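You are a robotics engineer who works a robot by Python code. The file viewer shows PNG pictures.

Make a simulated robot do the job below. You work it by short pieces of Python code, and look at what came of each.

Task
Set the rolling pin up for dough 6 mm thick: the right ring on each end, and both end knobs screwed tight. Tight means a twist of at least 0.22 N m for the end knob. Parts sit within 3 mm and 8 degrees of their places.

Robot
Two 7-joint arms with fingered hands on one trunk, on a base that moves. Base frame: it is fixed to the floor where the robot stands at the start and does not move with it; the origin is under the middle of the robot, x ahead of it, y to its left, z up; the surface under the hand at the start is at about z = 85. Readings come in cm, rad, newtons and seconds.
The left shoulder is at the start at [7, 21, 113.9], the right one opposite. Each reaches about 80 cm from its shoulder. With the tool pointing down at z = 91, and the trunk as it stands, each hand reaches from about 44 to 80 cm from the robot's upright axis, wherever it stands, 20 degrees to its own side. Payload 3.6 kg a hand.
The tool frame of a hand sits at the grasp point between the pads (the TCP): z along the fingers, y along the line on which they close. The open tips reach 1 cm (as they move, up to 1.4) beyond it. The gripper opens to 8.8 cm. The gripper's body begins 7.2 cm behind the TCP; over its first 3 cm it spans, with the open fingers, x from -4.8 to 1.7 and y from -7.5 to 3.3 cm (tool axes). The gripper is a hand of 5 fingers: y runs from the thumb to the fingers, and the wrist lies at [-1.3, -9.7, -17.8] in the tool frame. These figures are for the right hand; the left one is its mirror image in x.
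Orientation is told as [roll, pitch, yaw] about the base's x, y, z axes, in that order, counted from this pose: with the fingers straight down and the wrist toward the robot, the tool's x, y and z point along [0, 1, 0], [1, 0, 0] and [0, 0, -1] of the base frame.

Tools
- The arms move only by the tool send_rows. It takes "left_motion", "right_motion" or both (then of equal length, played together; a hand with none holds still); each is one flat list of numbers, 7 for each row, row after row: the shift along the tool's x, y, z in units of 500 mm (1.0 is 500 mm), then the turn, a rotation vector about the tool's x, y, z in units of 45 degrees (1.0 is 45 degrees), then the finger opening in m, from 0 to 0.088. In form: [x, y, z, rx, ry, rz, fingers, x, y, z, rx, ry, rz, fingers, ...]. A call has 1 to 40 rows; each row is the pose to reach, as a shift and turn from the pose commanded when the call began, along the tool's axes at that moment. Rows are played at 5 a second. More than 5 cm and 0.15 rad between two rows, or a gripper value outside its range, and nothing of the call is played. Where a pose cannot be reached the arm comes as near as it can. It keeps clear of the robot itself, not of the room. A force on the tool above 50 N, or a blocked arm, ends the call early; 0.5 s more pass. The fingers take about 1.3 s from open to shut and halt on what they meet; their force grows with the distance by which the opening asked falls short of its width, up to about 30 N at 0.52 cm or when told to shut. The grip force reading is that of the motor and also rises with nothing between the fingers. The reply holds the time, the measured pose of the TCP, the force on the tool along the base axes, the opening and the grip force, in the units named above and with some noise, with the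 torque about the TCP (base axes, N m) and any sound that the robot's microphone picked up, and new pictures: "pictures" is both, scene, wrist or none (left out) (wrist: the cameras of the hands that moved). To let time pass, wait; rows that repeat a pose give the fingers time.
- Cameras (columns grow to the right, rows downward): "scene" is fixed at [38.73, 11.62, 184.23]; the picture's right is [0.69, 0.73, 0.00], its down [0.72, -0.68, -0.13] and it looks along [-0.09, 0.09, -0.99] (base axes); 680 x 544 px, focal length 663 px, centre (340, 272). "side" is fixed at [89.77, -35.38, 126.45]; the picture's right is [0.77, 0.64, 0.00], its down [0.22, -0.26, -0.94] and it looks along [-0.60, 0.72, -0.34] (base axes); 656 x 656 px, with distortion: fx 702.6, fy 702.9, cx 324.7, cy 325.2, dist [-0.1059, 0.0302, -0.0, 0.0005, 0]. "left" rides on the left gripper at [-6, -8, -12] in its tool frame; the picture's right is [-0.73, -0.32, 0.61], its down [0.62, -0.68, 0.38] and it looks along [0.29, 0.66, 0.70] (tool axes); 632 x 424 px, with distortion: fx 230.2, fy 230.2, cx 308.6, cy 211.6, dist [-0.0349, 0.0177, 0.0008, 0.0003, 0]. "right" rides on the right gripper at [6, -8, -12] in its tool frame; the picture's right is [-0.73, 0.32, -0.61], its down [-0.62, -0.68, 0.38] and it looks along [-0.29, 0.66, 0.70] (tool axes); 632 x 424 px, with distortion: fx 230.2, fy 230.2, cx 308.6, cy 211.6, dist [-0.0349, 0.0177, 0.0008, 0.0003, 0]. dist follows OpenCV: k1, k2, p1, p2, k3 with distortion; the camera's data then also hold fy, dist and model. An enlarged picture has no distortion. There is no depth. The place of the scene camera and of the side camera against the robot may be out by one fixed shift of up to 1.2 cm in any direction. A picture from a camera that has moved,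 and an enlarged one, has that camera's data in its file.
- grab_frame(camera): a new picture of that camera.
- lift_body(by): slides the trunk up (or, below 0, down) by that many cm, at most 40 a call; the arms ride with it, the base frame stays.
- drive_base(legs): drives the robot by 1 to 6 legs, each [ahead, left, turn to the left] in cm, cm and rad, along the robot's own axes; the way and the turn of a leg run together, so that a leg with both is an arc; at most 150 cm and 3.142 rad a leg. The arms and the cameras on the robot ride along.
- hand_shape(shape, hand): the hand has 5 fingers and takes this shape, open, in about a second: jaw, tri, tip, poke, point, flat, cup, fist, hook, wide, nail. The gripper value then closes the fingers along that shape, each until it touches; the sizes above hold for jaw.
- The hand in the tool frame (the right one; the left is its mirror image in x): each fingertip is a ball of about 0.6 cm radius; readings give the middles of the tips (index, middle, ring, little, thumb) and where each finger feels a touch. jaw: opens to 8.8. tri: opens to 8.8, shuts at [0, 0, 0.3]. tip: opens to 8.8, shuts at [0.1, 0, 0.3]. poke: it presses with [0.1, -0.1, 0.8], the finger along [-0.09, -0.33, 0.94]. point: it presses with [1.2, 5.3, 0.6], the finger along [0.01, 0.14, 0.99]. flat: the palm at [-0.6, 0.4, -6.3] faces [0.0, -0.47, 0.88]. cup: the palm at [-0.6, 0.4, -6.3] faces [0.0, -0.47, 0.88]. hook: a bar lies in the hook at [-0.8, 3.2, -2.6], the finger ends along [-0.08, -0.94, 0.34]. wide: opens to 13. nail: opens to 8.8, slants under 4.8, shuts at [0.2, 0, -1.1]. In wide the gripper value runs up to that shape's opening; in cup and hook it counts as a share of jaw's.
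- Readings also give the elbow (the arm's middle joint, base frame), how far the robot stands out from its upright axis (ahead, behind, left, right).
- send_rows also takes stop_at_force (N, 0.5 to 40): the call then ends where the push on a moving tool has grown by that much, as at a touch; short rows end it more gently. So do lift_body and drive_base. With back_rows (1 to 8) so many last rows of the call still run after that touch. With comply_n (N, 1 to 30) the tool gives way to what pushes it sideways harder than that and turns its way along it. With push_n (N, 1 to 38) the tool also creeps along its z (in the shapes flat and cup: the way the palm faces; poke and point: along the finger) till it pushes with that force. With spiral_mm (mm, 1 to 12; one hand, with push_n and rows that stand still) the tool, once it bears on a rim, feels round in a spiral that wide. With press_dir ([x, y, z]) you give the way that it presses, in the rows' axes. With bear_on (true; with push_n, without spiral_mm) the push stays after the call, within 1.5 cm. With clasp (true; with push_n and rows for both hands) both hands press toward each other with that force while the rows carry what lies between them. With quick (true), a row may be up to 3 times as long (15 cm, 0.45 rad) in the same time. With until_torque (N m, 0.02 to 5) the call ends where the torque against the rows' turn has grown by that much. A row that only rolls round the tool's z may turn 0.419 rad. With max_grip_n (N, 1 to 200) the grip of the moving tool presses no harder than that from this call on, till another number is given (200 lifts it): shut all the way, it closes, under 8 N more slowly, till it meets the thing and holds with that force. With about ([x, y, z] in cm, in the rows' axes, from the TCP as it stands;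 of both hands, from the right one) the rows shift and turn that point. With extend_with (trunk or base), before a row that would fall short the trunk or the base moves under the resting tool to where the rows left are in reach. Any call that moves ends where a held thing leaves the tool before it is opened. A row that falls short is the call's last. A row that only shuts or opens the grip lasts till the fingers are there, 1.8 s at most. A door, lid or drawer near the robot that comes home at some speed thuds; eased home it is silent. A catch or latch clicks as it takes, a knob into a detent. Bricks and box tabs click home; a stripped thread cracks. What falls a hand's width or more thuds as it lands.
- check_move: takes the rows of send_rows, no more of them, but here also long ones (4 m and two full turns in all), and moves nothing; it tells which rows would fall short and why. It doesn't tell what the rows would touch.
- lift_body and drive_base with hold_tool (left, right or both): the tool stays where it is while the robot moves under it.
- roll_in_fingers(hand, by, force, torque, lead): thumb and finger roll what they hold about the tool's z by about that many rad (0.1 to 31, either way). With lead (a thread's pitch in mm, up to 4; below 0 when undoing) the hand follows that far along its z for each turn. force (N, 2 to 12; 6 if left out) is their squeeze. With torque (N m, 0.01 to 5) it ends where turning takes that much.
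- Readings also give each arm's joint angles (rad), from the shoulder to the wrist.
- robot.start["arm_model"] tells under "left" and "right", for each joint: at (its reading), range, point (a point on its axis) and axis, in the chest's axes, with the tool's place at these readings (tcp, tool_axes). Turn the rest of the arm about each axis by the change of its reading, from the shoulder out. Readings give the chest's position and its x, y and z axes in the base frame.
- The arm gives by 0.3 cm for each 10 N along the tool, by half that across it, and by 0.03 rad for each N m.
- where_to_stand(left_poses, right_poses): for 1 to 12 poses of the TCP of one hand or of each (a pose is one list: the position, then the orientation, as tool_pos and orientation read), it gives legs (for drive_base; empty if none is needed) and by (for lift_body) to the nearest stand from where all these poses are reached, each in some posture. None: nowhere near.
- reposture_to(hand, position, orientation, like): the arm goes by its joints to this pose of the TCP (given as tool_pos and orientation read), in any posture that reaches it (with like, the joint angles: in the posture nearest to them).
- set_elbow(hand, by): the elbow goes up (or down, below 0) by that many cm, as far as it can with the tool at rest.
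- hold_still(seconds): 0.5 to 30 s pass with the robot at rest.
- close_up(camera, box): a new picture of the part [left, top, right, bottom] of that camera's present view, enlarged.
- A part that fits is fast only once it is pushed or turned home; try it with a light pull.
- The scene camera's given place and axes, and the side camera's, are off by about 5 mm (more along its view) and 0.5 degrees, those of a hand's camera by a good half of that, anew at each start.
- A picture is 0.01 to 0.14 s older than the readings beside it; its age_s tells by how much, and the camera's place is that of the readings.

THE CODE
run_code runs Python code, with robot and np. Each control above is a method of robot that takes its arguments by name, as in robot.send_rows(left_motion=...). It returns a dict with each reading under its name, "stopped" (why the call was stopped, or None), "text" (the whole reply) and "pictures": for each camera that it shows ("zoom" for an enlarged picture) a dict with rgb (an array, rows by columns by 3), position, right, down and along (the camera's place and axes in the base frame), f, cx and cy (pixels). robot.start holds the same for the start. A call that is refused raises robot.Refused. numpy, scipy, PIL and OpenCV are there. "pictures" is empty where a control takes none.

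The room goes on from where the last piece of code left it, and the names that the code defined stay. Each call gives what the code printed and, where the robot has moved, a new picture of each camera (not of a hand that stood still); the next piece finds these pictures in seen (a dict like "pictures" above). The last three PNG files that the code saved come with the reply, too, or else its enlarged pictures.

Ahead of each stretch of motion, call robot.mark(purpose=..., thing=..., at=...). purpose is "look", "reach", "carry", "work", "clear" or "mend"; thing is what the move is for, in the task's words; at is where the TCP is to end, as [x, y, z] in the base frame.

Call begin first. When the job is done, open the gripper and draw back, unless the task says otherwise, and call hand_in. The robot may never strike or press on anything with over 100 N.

Request:
begin()

```text
The code runs in /workdir/runs/start0.
time_s: 0.0
left_tool_pos: [40.47, 40.08, 118.56]
left_orientation: [0.0, 0.002, 0.0]
left_contact_force: [0.4, -0.1, 0.0]
left_wrist_torque: [0.03, 0.0, -0.01]
left_opening: 8.79
left_grip_force: 0.0
left_shape: jaw
left_fingertips: [[-0.51, 4.94, 0.18], [0.9, 5.02, 0.38], [2.26, 5.0, -0.06], [3.6, 4.77, -1.57], [0.0, -5.08, 0.1]]
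left_joint angles: [0.445, 1.904, 0.098, 1.957, 1.836, -1.347, 0.407]
left_elbow: [5.33, 49.98, 124.63]
right_tool_pos: [45.2, -2.11, 111.4]
right_orientation: [0.001, 0.002, -0.002]
right_contact_force: [0.6, -0.8, 0.0]
right_wrist_torque: [-0.05, 0.01, 0.01]
right_opening: 8.76
right_grip_force: 0.1
right_shape: jaw
right_fingertips: [[0.51, 4.96, 0.22], [-0.87, 4.99, 0.27], [-2.3, 4.98, -0.04], [-3.65, 4.8, -1.62], [0.08, -4.95, 0.08]]
right_joint angles: [2.238, 0.464, -1.749, 2.026, 1.511, -1.41, 1.567]
right_elbow: [29.72, -32.31, 131.26]
trunk travel left (down, up): [-67.5, 26.5]
robot x, y, heading: [-0.09, -0.04, -0.006]
stands out: [51.5, 26.7, 57.3, 38.2]
chest position: [0.28, 0.18, 113.89]
chest axes: [[1.0, 0.0, -0.0019], [0.0, 1.0, -0.0012], [0.0019, 0.0012, 1.0]]
at 0 s; pictures: scene, right, left, side
```

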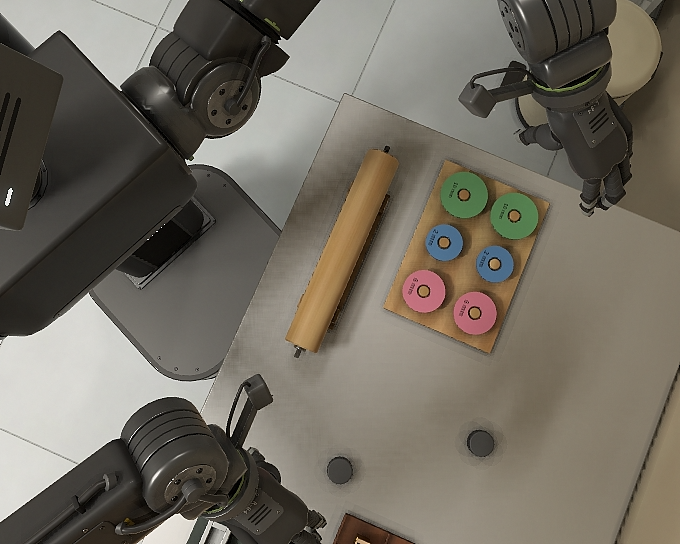

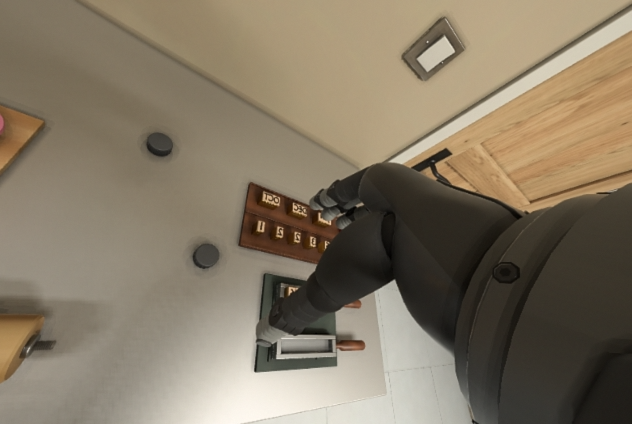

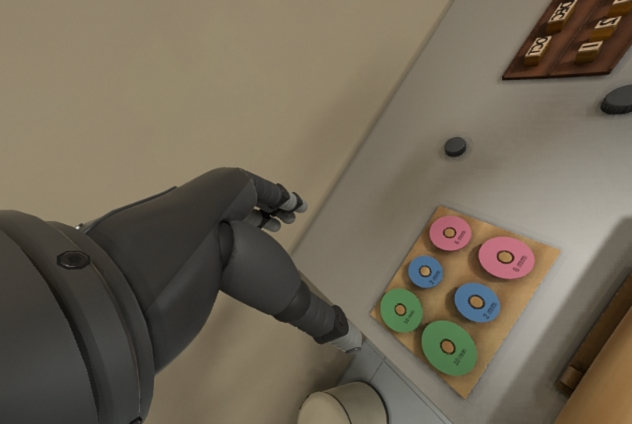

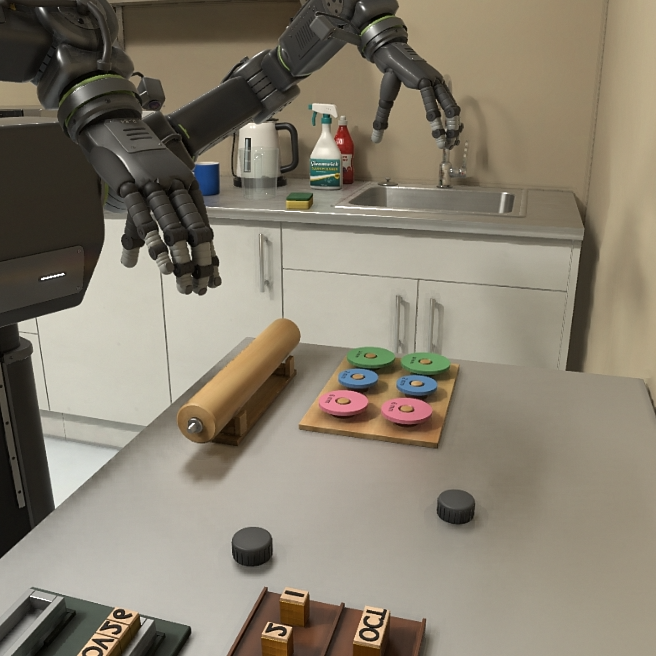

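```python
import numpy as np, cv2
from PIL import Image
print(robot.start.keys())
for k,v in robot.start['pictures'].items():
    print(k,{a:b for a,b in v.items() if a!='rgb'})
print(robot.start['arm_model'])
def cu(cam,box,name=None):
    r=robot.close_up(camera=cam,box=box)
    p=r['pictures']['zoom']
    if name: Image.fromarray(p['rgb']).save(name+'.png')
    return p
z1=cu('scene',[375,150,560,360],'a')
z2=cu('side',[160,300,330,470],'b')
z3=cu('side',[290,320,480,460],'c')
print({a:b for a,b in z1.items() if a!='rgb'},z1['rgb'].shape)
```

```text
dict_keys(['stopped', 'text', 'time_s', 'left_tool_pos', 'left_orientation', 'left_contact_force', 'left_wrist_torque', 'left_opening', 'left_grip_force', 'left_shape', 'left_fingertips', 'left_joint angles', 'left_elbow', 'right_tool_pos', 'right_orientation', 'right_contact_force', 'right_wrist_torque', 'right_opening', 'right_grip_force', 'right_shape', 'right_fingertips', 'right_joint angles', 'right_elbow', 'trunk travel left (down, up)', 'robot x, y, heading', 'stands out', 'chest position', 'chest axes', 'pictures', 'arm_model'])
scene {'position': array([ 38.73,  11.62, 184.23]), 'right': array([0.6877, 0.726 , 0.    ]), 'down': array([ 0.72  , -0.6821, -0.128 ]), 'along': array([-0.093 ,  0.0881, -0.9918]), 'f': 663.3, 'cx': 340.0, 'cy': 272.0, 'age_s': 0.03}
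right {'position': array([ 37.16,   3.84, 123.34]), 'right': array([ 0.3216, -0.7274,  0.6061]), 'down': array([-0.6834, -0.6214, -0.3833]), 'along': array([ 0.6554, -0.2909, -0.697 ]), 'f': 230.2, 'cx': 308.6, 'cy': 211.6, 'fy': 230.2, 'dist': array([-0.0349,  0.0177,  0.0008,  0.0003,  0.    ]), 'model': 'radial', 'age_s': 0.029}
left {'position': array([ 32.49,  34.26, 130.4 ]), 'right': array([-0.3233, -0.7261, -0.6067]), 'down': array([-0.6808,  0.6239, -0.3838]), 'along': array([ 0.6573,  0.2889, -0.696 ]), 'f': 230.2, 'cx': 308.6, 'cy': 211.6, 'fy': 230.2, 'dist': array([-0.0349,  0.0177,  0.0008,  0.0003,  0.    ]), 'model': 'radial', 'age_s': 0.048}
side {'position': array([ 89.77, -35.38, 126.45]), 'right': array([0.7704, 0.6376, 0.    ]), 'down': array([ 0.2163, -0.2613, -0.9407]), 'along': array([-0.5998,  0.7247, -0.3392]), 'f': 702.6, 'cx': 324.7, 'cy': 325.2, 'fy': 702.9, 'dist': array([-0.1059,  0.0302, -0.    ,  0.0005,  0.    ]), 'model': 'radial', 'age_s': 0.029}
{'left': {'at': [0.44576, 1.90398, 0.09704, 1.95686, 1.83609, -1.34722, 0.40614], 'range': [[-1.15192, 2.96706], [-0.40143, 2.56563], [-2.56563, 2.56563], [0.03491, 2.51327], [-2.86234, 2.86234], [-1.41372, 1.41372], [-3.00197, 3.00197]], 'point': [[6.78, 14.09, 0.05], [6.78, 20.89, 0.05], [5.48, 29.58, 2.78], [4.93, 49.77, 10.63], [13.39, 48.69, 15.38], [30.18, 41.05, 22.59], [33.5, 41.06, 18.21]], 'axis': [[0.0, -1.0, -0.0012], [0.9015, -0.0005, 0.4328], [0.1416, -0.9446, -0.296], [0.4944, 0.3265, -0.8056], [-0.8478, 0.3857, -0.364], [-0.3148, -0.9183, -0.2399], [-0.6041, -0.0011, 0.7969]], 'slides': [False, False, False, False, False, False, False], 'tcp': [39.92, 39.81, 4.83], 'tool_axes': [[-0.0001, 1.0, 0.0013], [1.0, 0.0001, 0.0029], [0.0029, 0.0013, -1.0]]}, 'right': {'at': [2.23699, 0.46496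, -1.74934, 2.02703, 1.51111, -1.41092, 1.56765], 'range': [[-1.15192, 2.96706], [-0.40143, 2.56563], [-2.56563, 2.56563], [0.03491, 2.51327], [-2.86234, 2.86234], [-1.41372, 1.41372], [-3.00197, 3.00197]], 'point': [[6.78, -14.38, 0.01], [6.78, -21.17, 0.0], [13.24, -25.3, 5.09], [29.63, -32.39, 17.36], [32.99, -23.23, 17.84], [34.98, -3.68, 15.42], [38.3, -3.67, 11.03]], 'axis': [[0.0, -1.0, -0.0012], [0.6195, 0.001, -0.785], [0.7017, -0.449, 0.5532], [-0.5471, 0.1577, 0.8221], [0.1005, 0.9874, -0.1225], [0.7969, -0.0062, 0.6041], [0.6041, 0.0008, -0.7969]], 'slides': [False, False, False, False, False, False, False], 'tcp': [44.72, -2.39, -2.34], 'tool_axes': [[0.0019, 1.0, 0.0025], [1.0, -0.002, 0.0029], [0.0029, 0.0025, -1.0]]}}
{'position': array([ 38.73,  11.62, 184.23]), 'right': array([0.6877, 0.726 , 0.    ]), 'down': array([ 0.72  , -0.6821, -0.128 ]), 'along': array([-0.093 ,  0.0881, -0.9918]), 'f': 1718.3, 'cx': 9.7, 'cy': 316.0, 'age_s': 0.03} (544, 680, 3)
at 0 s; pictures: a.png, b.png, c.png
```

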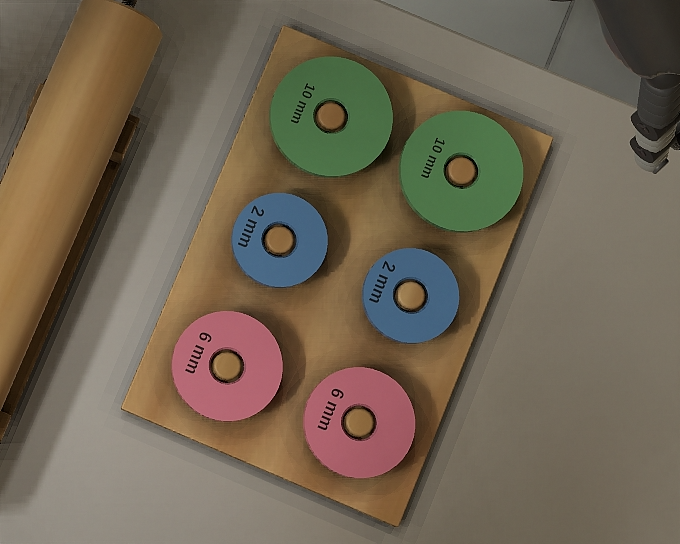

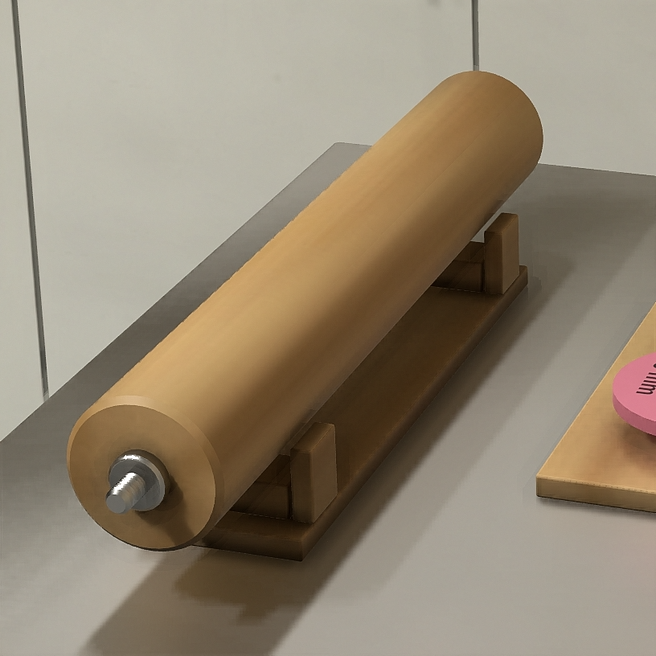

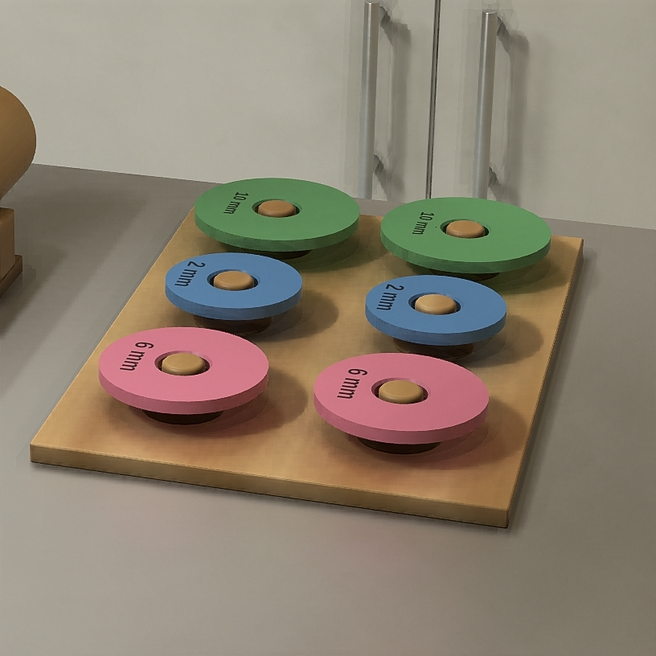

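```python
z4=cu('side',[165,390,245,470],'a')
z5=cu('side',[215,510,290,585],'b')
z6=cu('side',[420,470,495,545],'c')
```

```text
at 0 s; pictures: a.png, b.png, c.png
```

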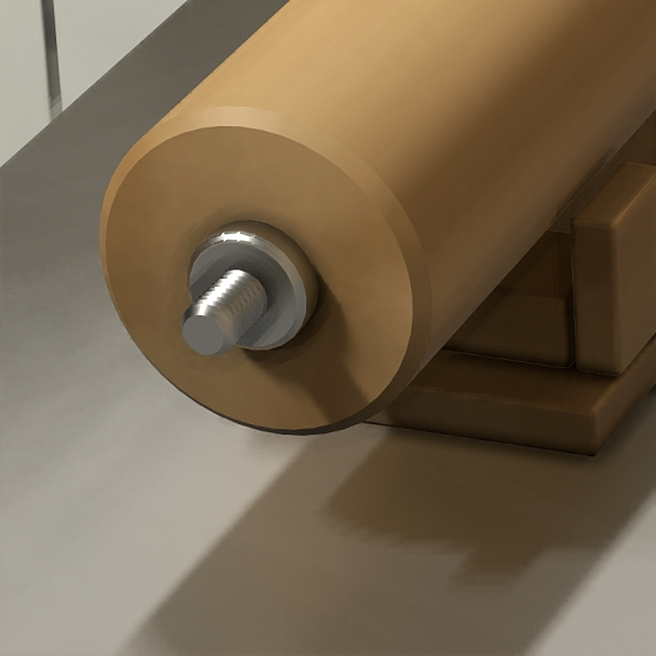

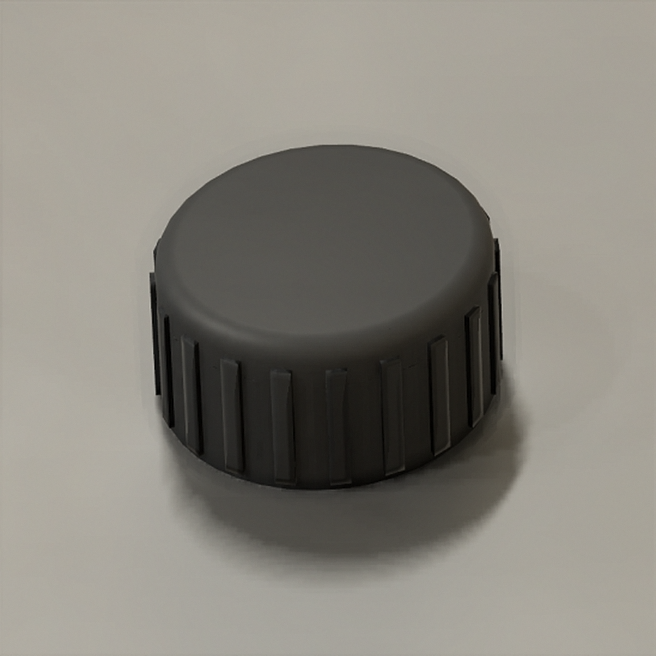

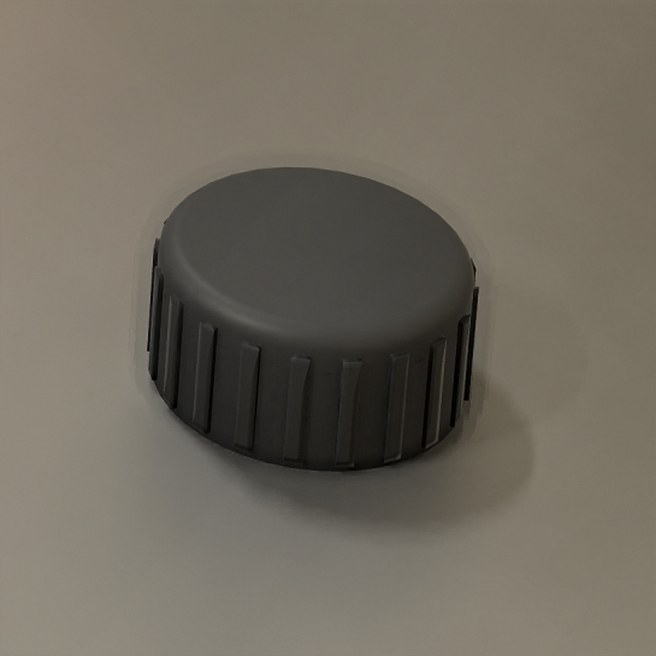

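```python
z7=cu('scene',[265,305,345,369],'a')
z8=cu('scene',[345,130,425,194],'b')
z9=cu('scene',[310,400,510,500],'c')
```

```text
at 0 s; pictures: a.png, b.png, c.png
```

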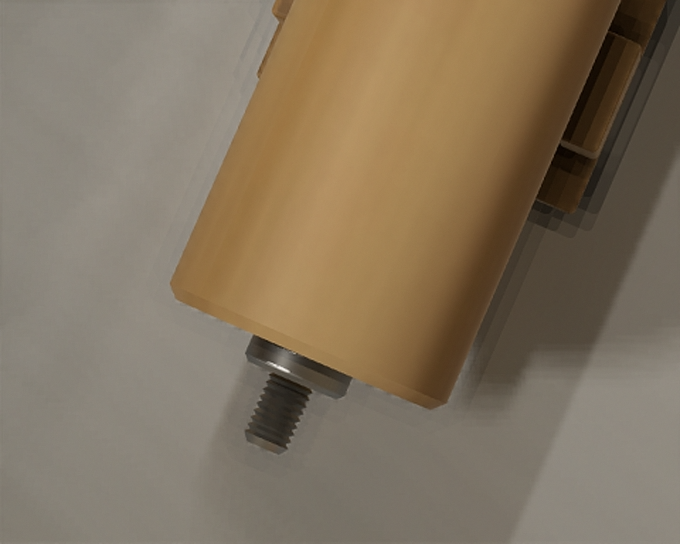

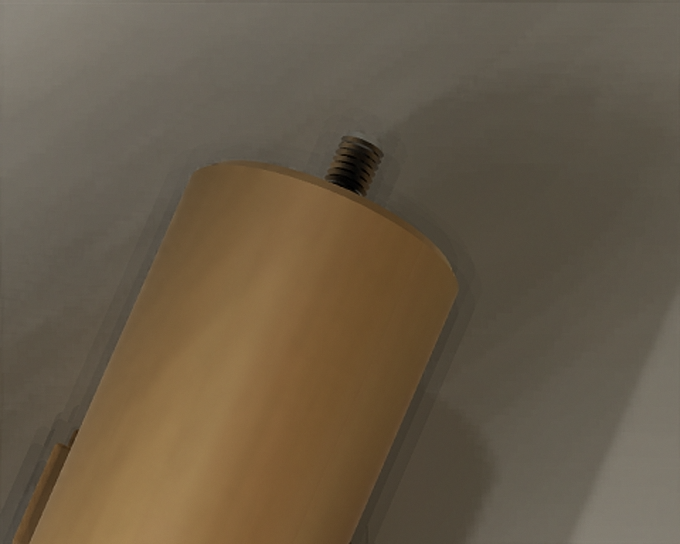

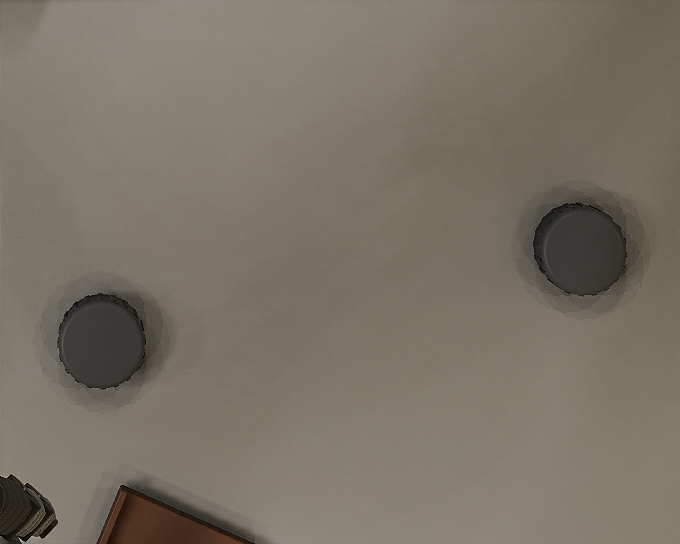

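```python
def ray(p,u,v):
    fx=p['f']; fy=p.get('fy',fx)
    if 'dist' in p and p['dist'] is not None:
        K=np.array([[fx,0,p['cx']],[0,fy,p['cy']],[0,0,1.]])
        x,y=cv2.undistortPointsIter(np.array([[[u,v]]],float),K,np.array(p['dist']),None,None,(3,50,1e-9))[0,0]
    else:
        x,y=(u-p['cx'])/fx,(v-p['cy'])/fy
    d=x*np.array(p['right'])+y*np.array(p['down'])+np.array(p['along'])
    return np.array(p['position'],float),d/np.linalg.norm(d)
def proj(p,X):
    X=np.atleast_2d(X)-np.array(p['position'])
    c=np.stack([X@p['right'],X@p['down'],X@p['along']],1)
    x=c[:,0]/c[:,2];y=c[:,1]/c[:,2]
    if 'dist' in p and p['dist'] is not None:
        k1,k2,p1,p2,k3=p['dist'];r2=x*x+y*y
        s=1+k1*r2+k2*r2**2+k3*r2**3
        x,y=x*s+2*p1*x*y+p2*(r2+2*x*x),y*s+p1*(r2+2*y*y)+2*p2*x*y
    return np.stack([x*p['f']+p['cx'],y*p.get('fy',p['f'])+p['cy']],1)
def tri(*obs):
    A=np.zeros((3,3));b=np.zeros(3);rs=[ray(*o) for o in obs]
    for o,d in rs:
        M=np.eye(3)-np.outer(d,d);A+=M;b+=M@o
    X=np.linalg.solve(A,b)
    return X,[round(float(np.linalg.norm(np.cross(X-o,d))),3) for o,d in rs]
def onz(p,u,v,z):
    o,d=ray(p,u,v);return o+d*(z-o[2])/d[2]
np.set_printoptions(precision=3,suppress=True,linewidth=160)
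print('stud tip R',tri((z4,203,335),(z7,264,447)))
print('face R',tri((z4,259,277),(z7,308,350)))
print('pink1 peg',tri((z3,183,361),(z1,227,366)))
print('pink2 peg',tri((z3,400,390),(z1,359,423)))
print('blue1 peg',tri((z3,235,278),(z1,279,240)))
print('blue2 peg',tri((z3,436,302),(z1,411,296)))
print('green1 peg',tri((z3,278,206),(z1,330,116)))
print('green2 peg',tri((z3,465,227),(z1,461,171)))
print('board c1',tri((z3,30,445),(z1,121,408)))
print('board c2',tri((z3,509,511),(z1,398,526)))
print('board c3',tri((z3,583,238),(z1,552,137)))
print('knob1',tri((z5,325,238),(z9,102,346)))
print('knob2',tri((z6,320,247),(z9,586,252)))
S=robot.start['pictures']
print('table corner',tri((z2,337,143),(S['scene'],344.5,93.5)))
```

```text
stud tip R (array([34.668,  7.379, 89.563]), [0.347, 0.347])
face R (array([33.982,  8.984, 89.556]), [0.321, 0.321])
pink1 peg (array([40.427, 27.379, 87.609]), [0.332, 0.332])
pink2 peg (array([47.848, 30.506, 87.579]), [0.326, 0.326])
blue1 peg (array([37.329, 34.607, 87.57 ]), [0.36, 0.36])
blue2 peg (array([44.759, 37.741, 87.583]), [0.313, 0.313])
green1 peg (array([34.185, 41.826, 87.55 ]), [0.352, 0.352])
green2 peg (array([41.607, 44.954, 87.554]), [0.289, 0.289])
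board c1 (array([38.006, 21.593, 85.709]), [0.352, 0.352])
board c2 (array([53.725, 28.341, 85.727]), [0.354, 0.354])
board c3 (array([43.919, 50.911, 85.722]), [0.311, 0.311])
knob1 (array([50.701,  0.828, 86.909]), [0.399, 0.399])
knob2 (array([61.966, 18.187, 86.882]), [0.364, 0.364])
table corner (array([ 9.621, 40.554, 84.789]), [0.281, 0.281])
at 0 s; pictures: none, as the robot has not moved
```

```python
zl1=cu('left',[350,195,650-18,405],'a')
zr1=cu('right',[0,290,130,400],'b')
zr2=cu('right',[100,110,340,280],'c')
for z in (zl1,zr1,zr2): print({a:b for a,b in z.items() if a!='rgb'},z['rgb'].shape)
```

```text
{'position': array([ 32.49,  34.26, 130.4 ]), 'right': array([-0.323, -0.726, -0.607]), 'down': array([-0.681,  0.624, -0.384]), 'along': array([ 0.657,  0.289, -0.696]), 'f': 455.1, 'cx': -12.5, 'cy': 33.4, 'age_s': 0.048} (421, 632, 3)
{'position': array([ 37.16,   3.84, 123.34]), 'right': array([ 0.322, -0.727,  0.606]), 'down': array([-0.683, -0.621, -0.383]), 'along': array([ 0.655, -0.291, -0.697]), 'f': 860.6, 'cx': 1218.7, 'cy': -292.5, 'age_s': 0.029} (421, 632, 3)
{'position': array([ 37.16,   3.84, 123.34]), 'right': array([ 0.322, -0.727,  0.606]), 'down': array([-0.683, -0.621, -0.383]), 'along': array([ 0.655, -0.291, -0.697]), 'f': 560.3, 'cx': 536.1, 'cy': 252.3, 'age_s': 0.029} (421, 632, 3)
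at 0 s; pictures: a.png, b.png, c.png
```

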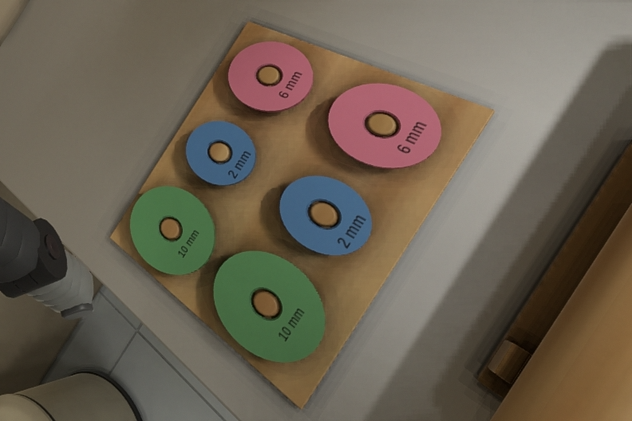

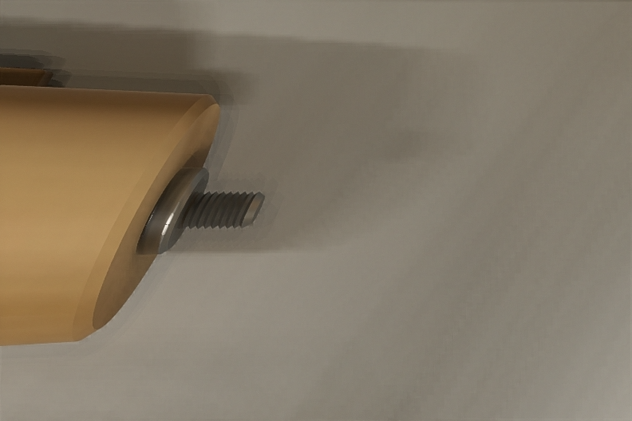

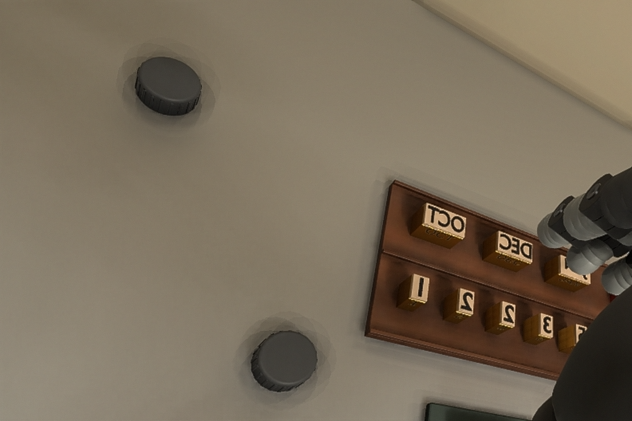

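```python
from scipy.spatial.transform import Rotation as Rot
R0=np.array([[0,1,0],[1,0,0],[0,0,-1.]]).T
def Rof(rpy): return Rot.from_euler('xyz',rpy).as_matrix()@R0
def rpy_of(R): return Rot.from_matrix(R@R0.T).as_euler('xyz')
def tips(r,h):
    return np.array(r[h+'_tool_pos'])+np.array(r[h+'_fingertips'])@Rof(r[h+'_orientation']).T
def draw(p,pts,name=None,col=(255,0,0),rad=None,img=None):
    im=np.ascontiguousarray(p['rgb'].copy()) if img is None else img
    for X in np.atleast_2d(pts):
        u,v=proj(p,X)[0]
        rr=2 if rad is None else p['f']*rad/((X-p['position'])@p['along'])
        cv2.circle(im,(int(u*16),int(v*16)),int(rr*16),col,1,cv2.LINE_AA,4)
    if name: Image.fromarray(im).save(name+'.png')
    return im
st=robot.start
f1=cu('side',[110,200,230,320]); draw(f1,tips(st,'right'),'a',rad=.6)
f2=cu('side',[360,70,480,190]); draw(f2,tips(st,'left'),'b',rad=.6)
f3=cu('scene',[505,115,635,225]); draw(f3,tips(st,'left'),'c',rad=.6)
```

```text
at 0 s; pictures: a.png, b.png, c.png
```

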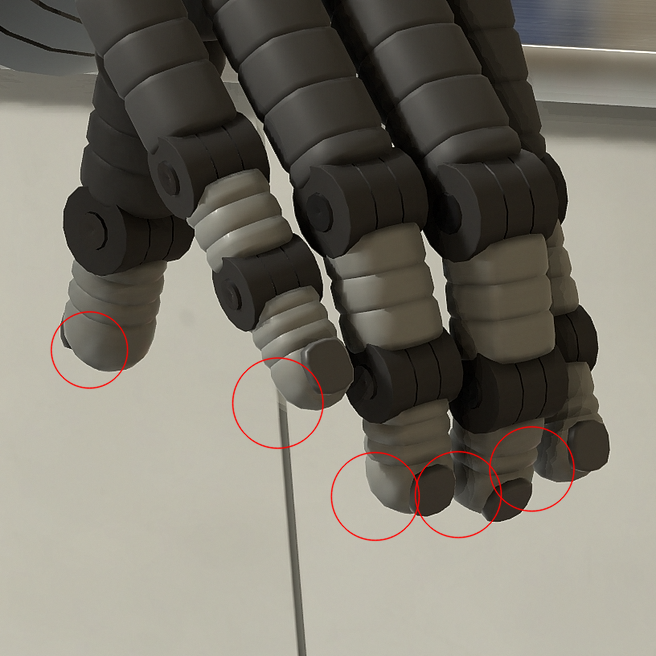

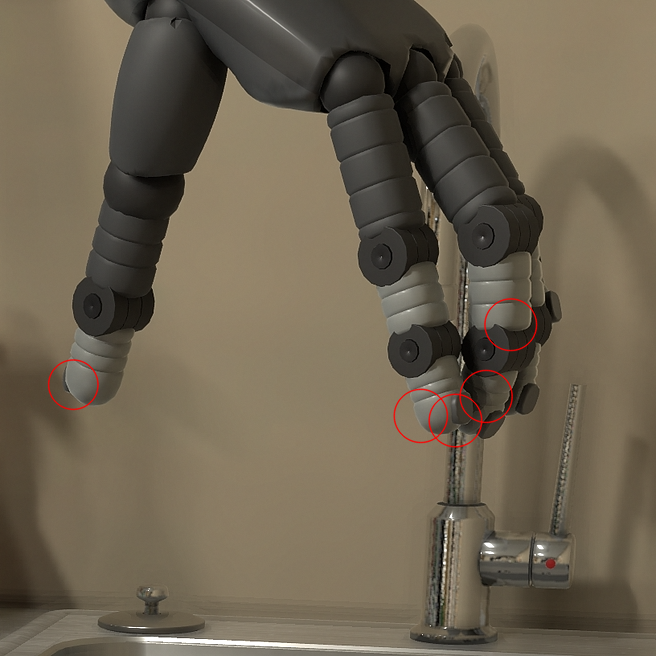

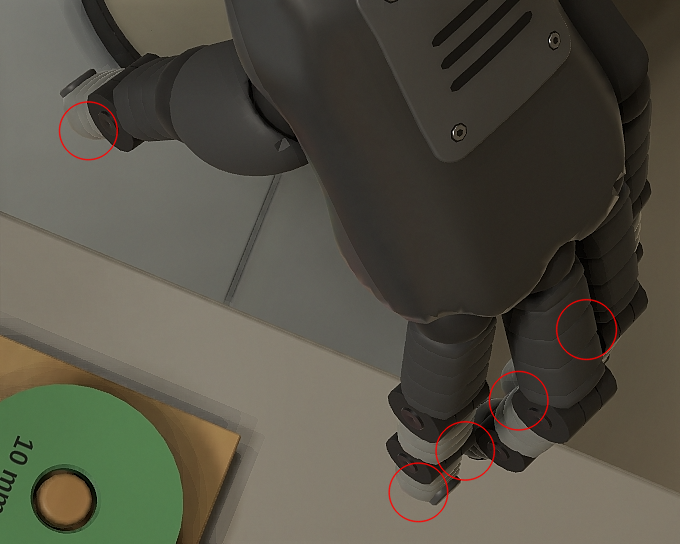

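```python
f4=cu('right',[220,170,400,370]); draw(f4,tips(st,'right'),'a',rad=.6)
f5=cu('left',[220,170,400,370]); draw(f5,tips(st,'left'),'b',rad=.6)
zl2=cu('left',[420,60,632,200],'c')
```

```text
at 0 s; pictures: a.png, b.png, c.png
```

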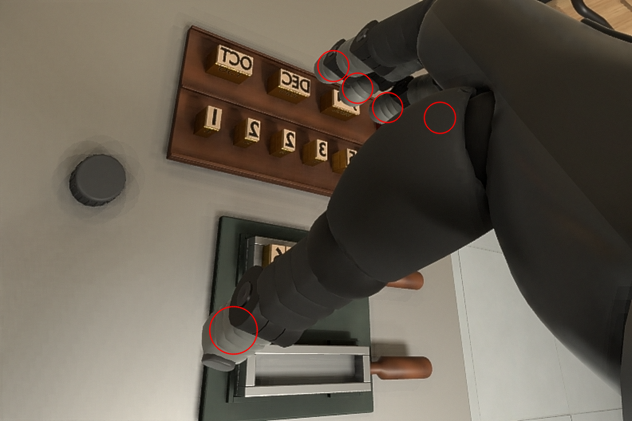

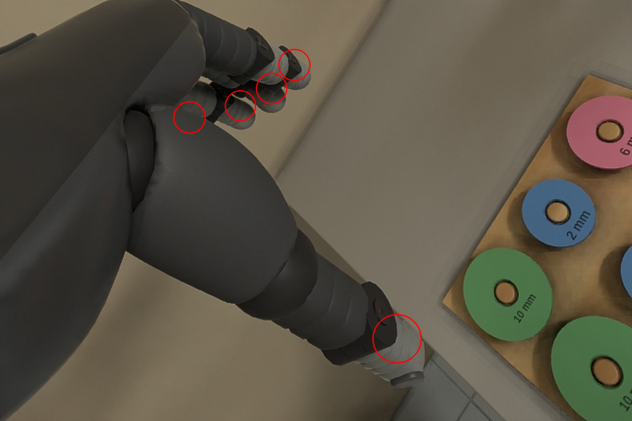

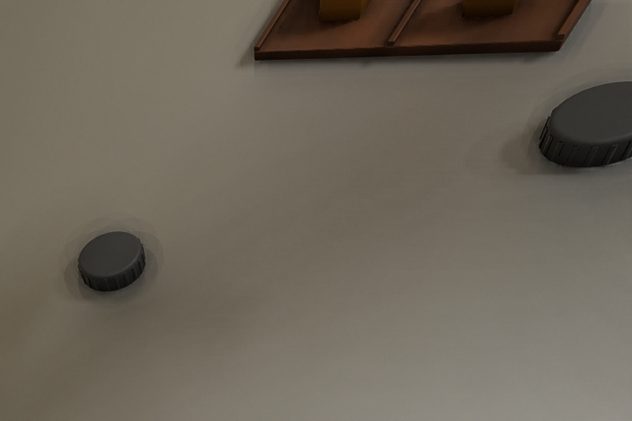

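```python
from scipy.optimize import least_squares
CAMS=['scene','side','left','right']
def corr(p,c):
    q=dict(p); B=np.stack([p['right'],p['down'],p['along']],1)
    U,_,Vt=np.linalg.svd(B);B=U@Vt
    q['position']=np.array(p['position'])+B@c[:3]
    B2=B@Rot.from_rotvec(c[3:6]).as_matrix()
    q['right'],q['down'],q['along']=B2.T
    return q
OBS={
'studR':[('side',z4,203,335),('scene',z7,264,447),('right',zr1,256,209)],
'p1':[('side',z3,183,361),('scene',z1,227,366),('left',zl1,382,124)],
'p2':[('side',z3,400,390),('scene',z1,359,423),('left',zl1,268.5,75)],
'b1':[('side',z3,235,278),('scene',z1,279,240),('left',zl1,324,214)],
'b2':[('side',z3,436,302),('scene',z1,411,296),('left',zl1,219,152)],
'g1':[('side',z3,278,206),('scene',z1,330,116),('left',zl1,266,304)],
'g2':[('side',z3,465,227),('scene',z1,461,171),('left',zl1,170.5,229)],
'c1':[('side',z3,30,445),('scene',z1,121,408),('left',zl1,494,111)],
'c2':[('side',z3,509,511),('scene',z1,398,526),('left',zl1,248,21),('right',S['right'],45,121)],
'c3':[('side',z3,583,238),('scene',z1,552,137),('left',zl1,110,238)],
'c4':[('scene',z1,283,26),('left',zl1,302,409)],
'k1':[('side',z5,325,238),('scene',z9,102,346),('right',zr2,287,357)],
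'k2':[('side',z6,320,247),('scene',z9,586,252),('right',zr2,169,79),('left',zl2,110,254)],
'tc':[('side',z2,337,143),('scene',S['scene'],344.5,93.5)],
'tray':[('scene',z9,122,485),('right',zr2,364,334),('left',zl2,560,43)],
}
tr_,tl_=tips(st,'right'),tips(st,'left')
FIX=[('side',f1,tr_[4],106,328,8),('side',f1,tr_[3],313,370,8),('side',f1,tr_[2],408,475,8),('side',f1,tr_[1],490,480,8),('side',f1,tr_[0],570,443,8),
('side',f2,tl_[4],96,380,6),('side',f2,tl_[0],438,408,6),('scene',f3,tl_[4],93,112,7),('scene',f3,tl_[0],426,478,7),
('right',f4,tr_[4],227,336,5),('right',f4,tr_[0],330,69,4),('right',f4,tr_[1],356,91,4),('right',f4,tr_[2],385,110,4),
('left',f5,tl_[4],400,349,5),('left',f5,tl_[0],296,75,4),('left',f5,tl_[1],271,98,4),('left',f5,tl_[2],241,115,4)]
def BA(OBS,FIX,extra=None,verbose=True):
    names=list(OBS)
    X0=np.array([tri(*[o[1:4] for o in OBS[n]])[0] for n in names])
    def res(x,show=False):
        C={c:x[6*i:6*i+6] for i,c in enumerate(CAMS)};X=x[24:].reshape(-1,3);r=[]
        for n,P in zip(names,X):
            for c,p,u,v in OBS[n]:
                e=proj(corr(p,C[c]),P)[0]-[u,v]
                dist=np.linalg.norm(P-p['position'])
                s=np.hypot(1.0,p['f']*0.03/dist)
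                r+=list(e/s)
                if show and np.abs(e/s).max()>1.5: print(n,c,e)
        for c,p,P,u,v,s in FIX:
            e=proj(corr(p,C[c]),P)[0]-[u,v];r+=list(e/s)
            if show and np.abs(e/s).max()>1.5: print('fix',c,e)
        for c in CAMS:
            r+=list(C[c][:3]/(0.8 if c in('scene','side') else 0.25))+list(C[c][3:]/(0.008 if c in('scene','side') else 0.005))
        D=dict(zip(names,X))
        zs=np.array([D[n][2] for n in ('p1','p2','b1','b2','g1','g2')]);r+=list((zs-zs.mean())/0.03)
        zs=np.array([D[n][2] for n in ('c1','c2','c3','c4')]);r+=list((zs-zs.mean())/0.03)
        r.append((D['k1'][2]-D['k2'][2])/0.03)
        return np.array(r)
    s=least_squares(res,np.r_[np.zeros(24),X0.ravel()])
    res(s.x,True)
    cov=np.linalg.inv(s.jac.T@s.jac);sd=np.sqrt(np.diag(cov))
    C={c:s.x[6*i:6*i+6] for i,c in enumerate(CAMS)};D=dict(zip(names,s.x[24:].reshape(-1,3)))
    if verbose:
        print('cost',s.cost,len(s.fun))
        for c in CAMS: print(c,C[c][:3],np.degrees(C[c][3:]))
        for i,n in enumerate(names): print(n,D[n],sd[24+3*i:27+3*i])
    return C,D
CC,PT=BA(OBS,FIX)
```

```text
k2 left [-1.706 -0.015]
cost 17.67697337838422 159
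scene [-0.219  0.21   0.948] [-0.097  0.344 -0.119]
side [-0.683  0.389  0.446] [ 0.137  0.186 -0.106]
left [-0.043 -0.347 -0.053] [-0.168 -0.062  0.23 ]
right [ 0.125 -0.149 -0.239] [-0.054  0.094 -0.164]
studR [34.933  7.226 89.551] [0.084 0.087 0.104]
p1 [40.573 27.096 87.66 ] [0.088 0.086 0.116]
p2 [47.914 30.225 87.653] [0.092 0.091 0.116]
b1 [37.513 34.25  87.658] [0.092 0.095 0.118]
b2 [44.85  37.403 87.66 ] [0.094 0.102 0.118]
g1 [34.412 41.402 87.66 ] [0.1   0.109 0.121]
g2 [41.73  44.538 87.66 ] [0.1   0.118 0.12 ]
c1 [38.222 21.358 85.808] [0.092 0.087 0.119]
c2 [53.77  28.053 85.823] [0.1   0.094 0.119]
c3 [44.033 50.478 85.831] [0.109 0.139 0.124]
c4 [28.583 43.723 85.821] [0.114 0.122 0.124]
k1 [50.763  0.784 86.882] [0.103 0.084 0.105]
k2 [61.87 18.03 86.88] [0.109 0.084 0.106]
tc [10.187 40.06  84.949] [0.207 0.198 0.204]
tray [55.596 -2.599 85.782] [0.128 0.104 0.21 ]
at 0 s; pictures: none, as the robot has not moved
```

```python
def C_(p,cam): return corr(p,CC[cam])
def basis(a):
    a=np.array(a,float)/np.linalg.norm(a)
    e=np.array([0,0,1.]) if abs(a[2])<.9 else np.array([1.,0,0])
    u=np.cross(e,a);u/=np.linalg.norm(u);return u,np.cross(a,u)
def circ(c,a,r,n=90):
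    u,v=basis(a);t=np.linspace(0,2*np.pi,n+1)[:,None]
    return np.array(c)+r*(np.cos(t)*u+np.sin(t)*v)
def poly(im,p,P,col=(255,0,0)):
    q=(proj(p,P)*16).astype(np.int32);cv2.polylines(im,[q],False,col,1,cv2.LINE_AA,4);return im
def cdist(p,c,a,r,uv):
    # signed px distance of points to projected circle
    q=proj(p,circ(c,a,r,360));out=[]
    ctr=q.mean(0)
    for w in uv:
        w=np.array(w,float);d=q[1:]-q[:-1];t=np.clip(((w-q[:-1])*d).sum(1)/(d*d).sum(1),0,1)
        n=q[:-1]+t[:,None]*d;i=np.argmin(np.linalg.norm(n-w,axis=1))
        s=np.sign((w-n[i])@(n[i]-ctr));out.append(s*np.linalg.norm(w-n[i]))
    return np.array(out)
def sil(p,P,a,r,uv):
    out=[]
    for w in uv:
        o,d=ray(p,*w);n=np.cross(d,a);n/=np.linalg.norm(n)
        out.append((abs((o-P)@n)-r)*p['f']/np.linalg.norm(P-o))
    return np.array(out)
Z={k:C_(v,c) for k,(v,c) in dict(z1=(z1,'scene'),z2=(z2,'side'),z3=(z3,'side'),z4=(z4,'side'),z5=(z5,'side'),z6=(z6,'side'),z7=(z7,'scene'),z8=(z8,'scene'),z9=(z9,'scene'),zr1=(zr1,'right'),zl1=(zl1,'left')).items()}
def pinres(x):
    P=x[:3];a=np.array([np.cos(x[3]),np.sin(x[3]),x[4]]);a/=np.linalg.norm(a);r,L,ls,ch=x[5:9]
    R=[sil(Z['z7'],P,a,r,[(171,284),(294,0),(449,396),(619,0)]),sil(Z['z8'],P,a,r,[(193,175),(26,542),(458,290),(349,543)]),
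       sil(Z['zr1'],P,a,r,[(0,85),(205,94),(0,345),(76,341)]),
       cdist(Z['z4'],P,a,r-ch,[(106,245),(220,126),(412,300),(300,429),(340,172),(150,352)]),
       cdist(Z['z8'],P+a*(L-ch),a,r,[(240,164),(330,187),(420,238)])*0.3,
       cdist(Z['z2'],P+a*(L-ch),a,r,[(476,71),(543,135),(520,90)]),
       proj(Z['z4'],P-a*ls)[0]-[203,335],proj(Z['z7'],P-a*ls)[0]-[264,447],proj(Z['zr1'],P-a*ls)[0]-[256,209],
       proj(Z['z8'],P+a*(L+ls))[0]-[364,141],
       cdist(Z['z7'],P,a,r-ch,[(178,299),(435,408)])]
    return np.concatenate(R)
s=least_squares(pinres,[34.2,8.8,89.55,np.radians(113.5),0,2.5,28,1.7,.15]);print(s.x,np.degrees(s.x[3]),s.fun)
PR=s.x[:3].copy();AX=np.array([np.cos(s.x[3]),np.sin(s.x[3]),s.x[4]]);AX/=np.linalg.norm(AX);RP,LP,LS=s.x[5:8]
print(PR,PR+AX*LP,AX)
for k,nm in (('z4','a'),('z7','b'),('z8','c')):
    p=Z[k];im=p['rgb'].copy()
    for e,sg in ((PR,-1),(PR+AX*LP,1)):
        poly(im,p,circ(e,AX,RP-s.x[8]));poly(im,p,circ(e+sg*AX*LS,AX,.3),(0,255,0));poly(im,p,circ(e+sg*AX*.45,AX,.8),(0,255,255))
    Image.fromarray(im).save(nm+'.png')
```

```text
[34.257  8.769 89.54   1.978 -0.     2.487 29.942  1.674  0.203] 113.34014461807482 [-1.03   0.508 -0.561 -1.395 -2.052  3.439  0.638  0.81   0.354  0.51   0.06   0.255  1.566  0.782 -1.164  0.336 -3.114 -3.026  0.885  1.469  1.026  0.182
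 -0.413 -0.994  0.932  0.367 -0.892  0.254 -1.087  0.672  0.262 -0.733  0.085  4.187]
[34.257  8.769 89.54 ] [22.394 36.26  89.534] [-0.396  0.918 -0.   ]
at 0 s; pictures: a.png, b.png, c.png
```

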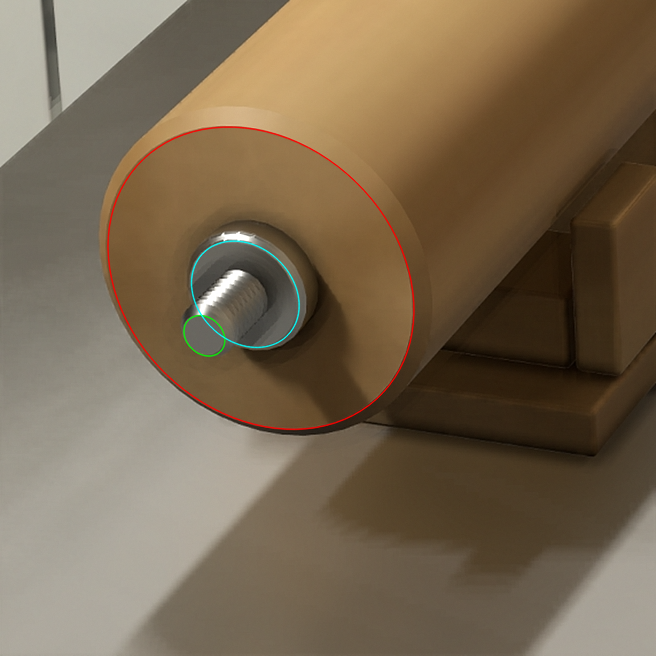

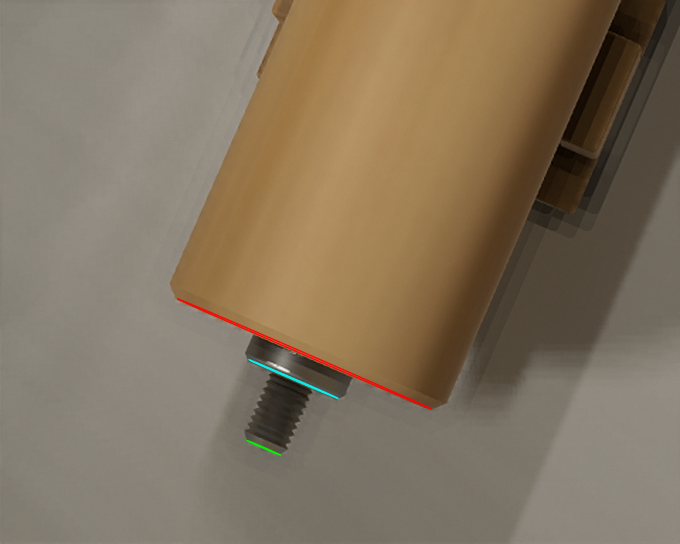

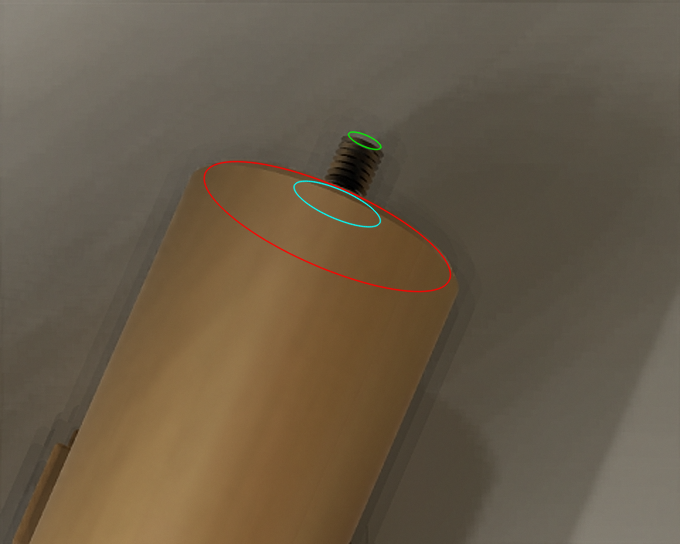

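```python
ez=np.array([0,0,1.])
zs1=cu('side',[310,370,440,450],'a'); zs2=cu('scene',[395,262,505,342],'b')
print(zs1['rgb'].shape,zs1['f'])
def knobres(x):
    r,zt,zb=x[4:7];a=np.r_[x[0:2],zb];b=np.r_[x[2:4],zb]
    return np.concatenate([cdist(Z['z5'],a,ez,r,[(315,489),(200,462),(430,464)]),cdist(Z['z6'],b,ez,r,[(330,471),(200,432),(430,450)]),
      sil(Z['z5'],a,ez,r,[(154,265),(496,250)]),sil(Z['z6'],b,ez,r,[(160,245),(476,290)]),
      cdist(Z['z5'],np.r_[x[0:2],zt-.05],ez,r-.1,[(335,144),(230,170),(430,165)]),cdist(Z['z6'],np.r_[x[2:4],zt-.05],ez,r-.1,[(300,167),(200,190),(420,203)]),
      proj(Z['z9'],np.r_[x[0:2],zt])[0]-[102,346],proj(Z['z9'],np.r_[x[2:4],zt])[0]-[586,252]])
s=least_squares(knobres,[50.76,.78,61.87,18.03,1.8,86.9,85.2]);print(s.x,s.fun)
KN=s.x.copy()
p=Z['z5'];im=p['rgb'].copy()
for z in (KN[5],KN[6]): poly(im,p,circ([KN[0],KN[1],z],ez,KN[4]))
poly(im,p,circ([KN[0],KN[1],85.0],ez,KN[4]),(0,255,0))
Image.fromarray(im).save('c.png')
```

```text
(656, 656, 3) 3525.0
[50.777  0.756 61.871 18.026  1.8   86.892 85.117] [-1.741  1.91   0.96  -0.077 -0.789  0.117 -0.623  0.486 -0.048 -0.085  1.401  0.059 -0.808  0.868 -0.221 -1.717 -0.086  0.007 -0.984 -0.163]
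at 0 s; pictures: a.png, b.png, c.png
```

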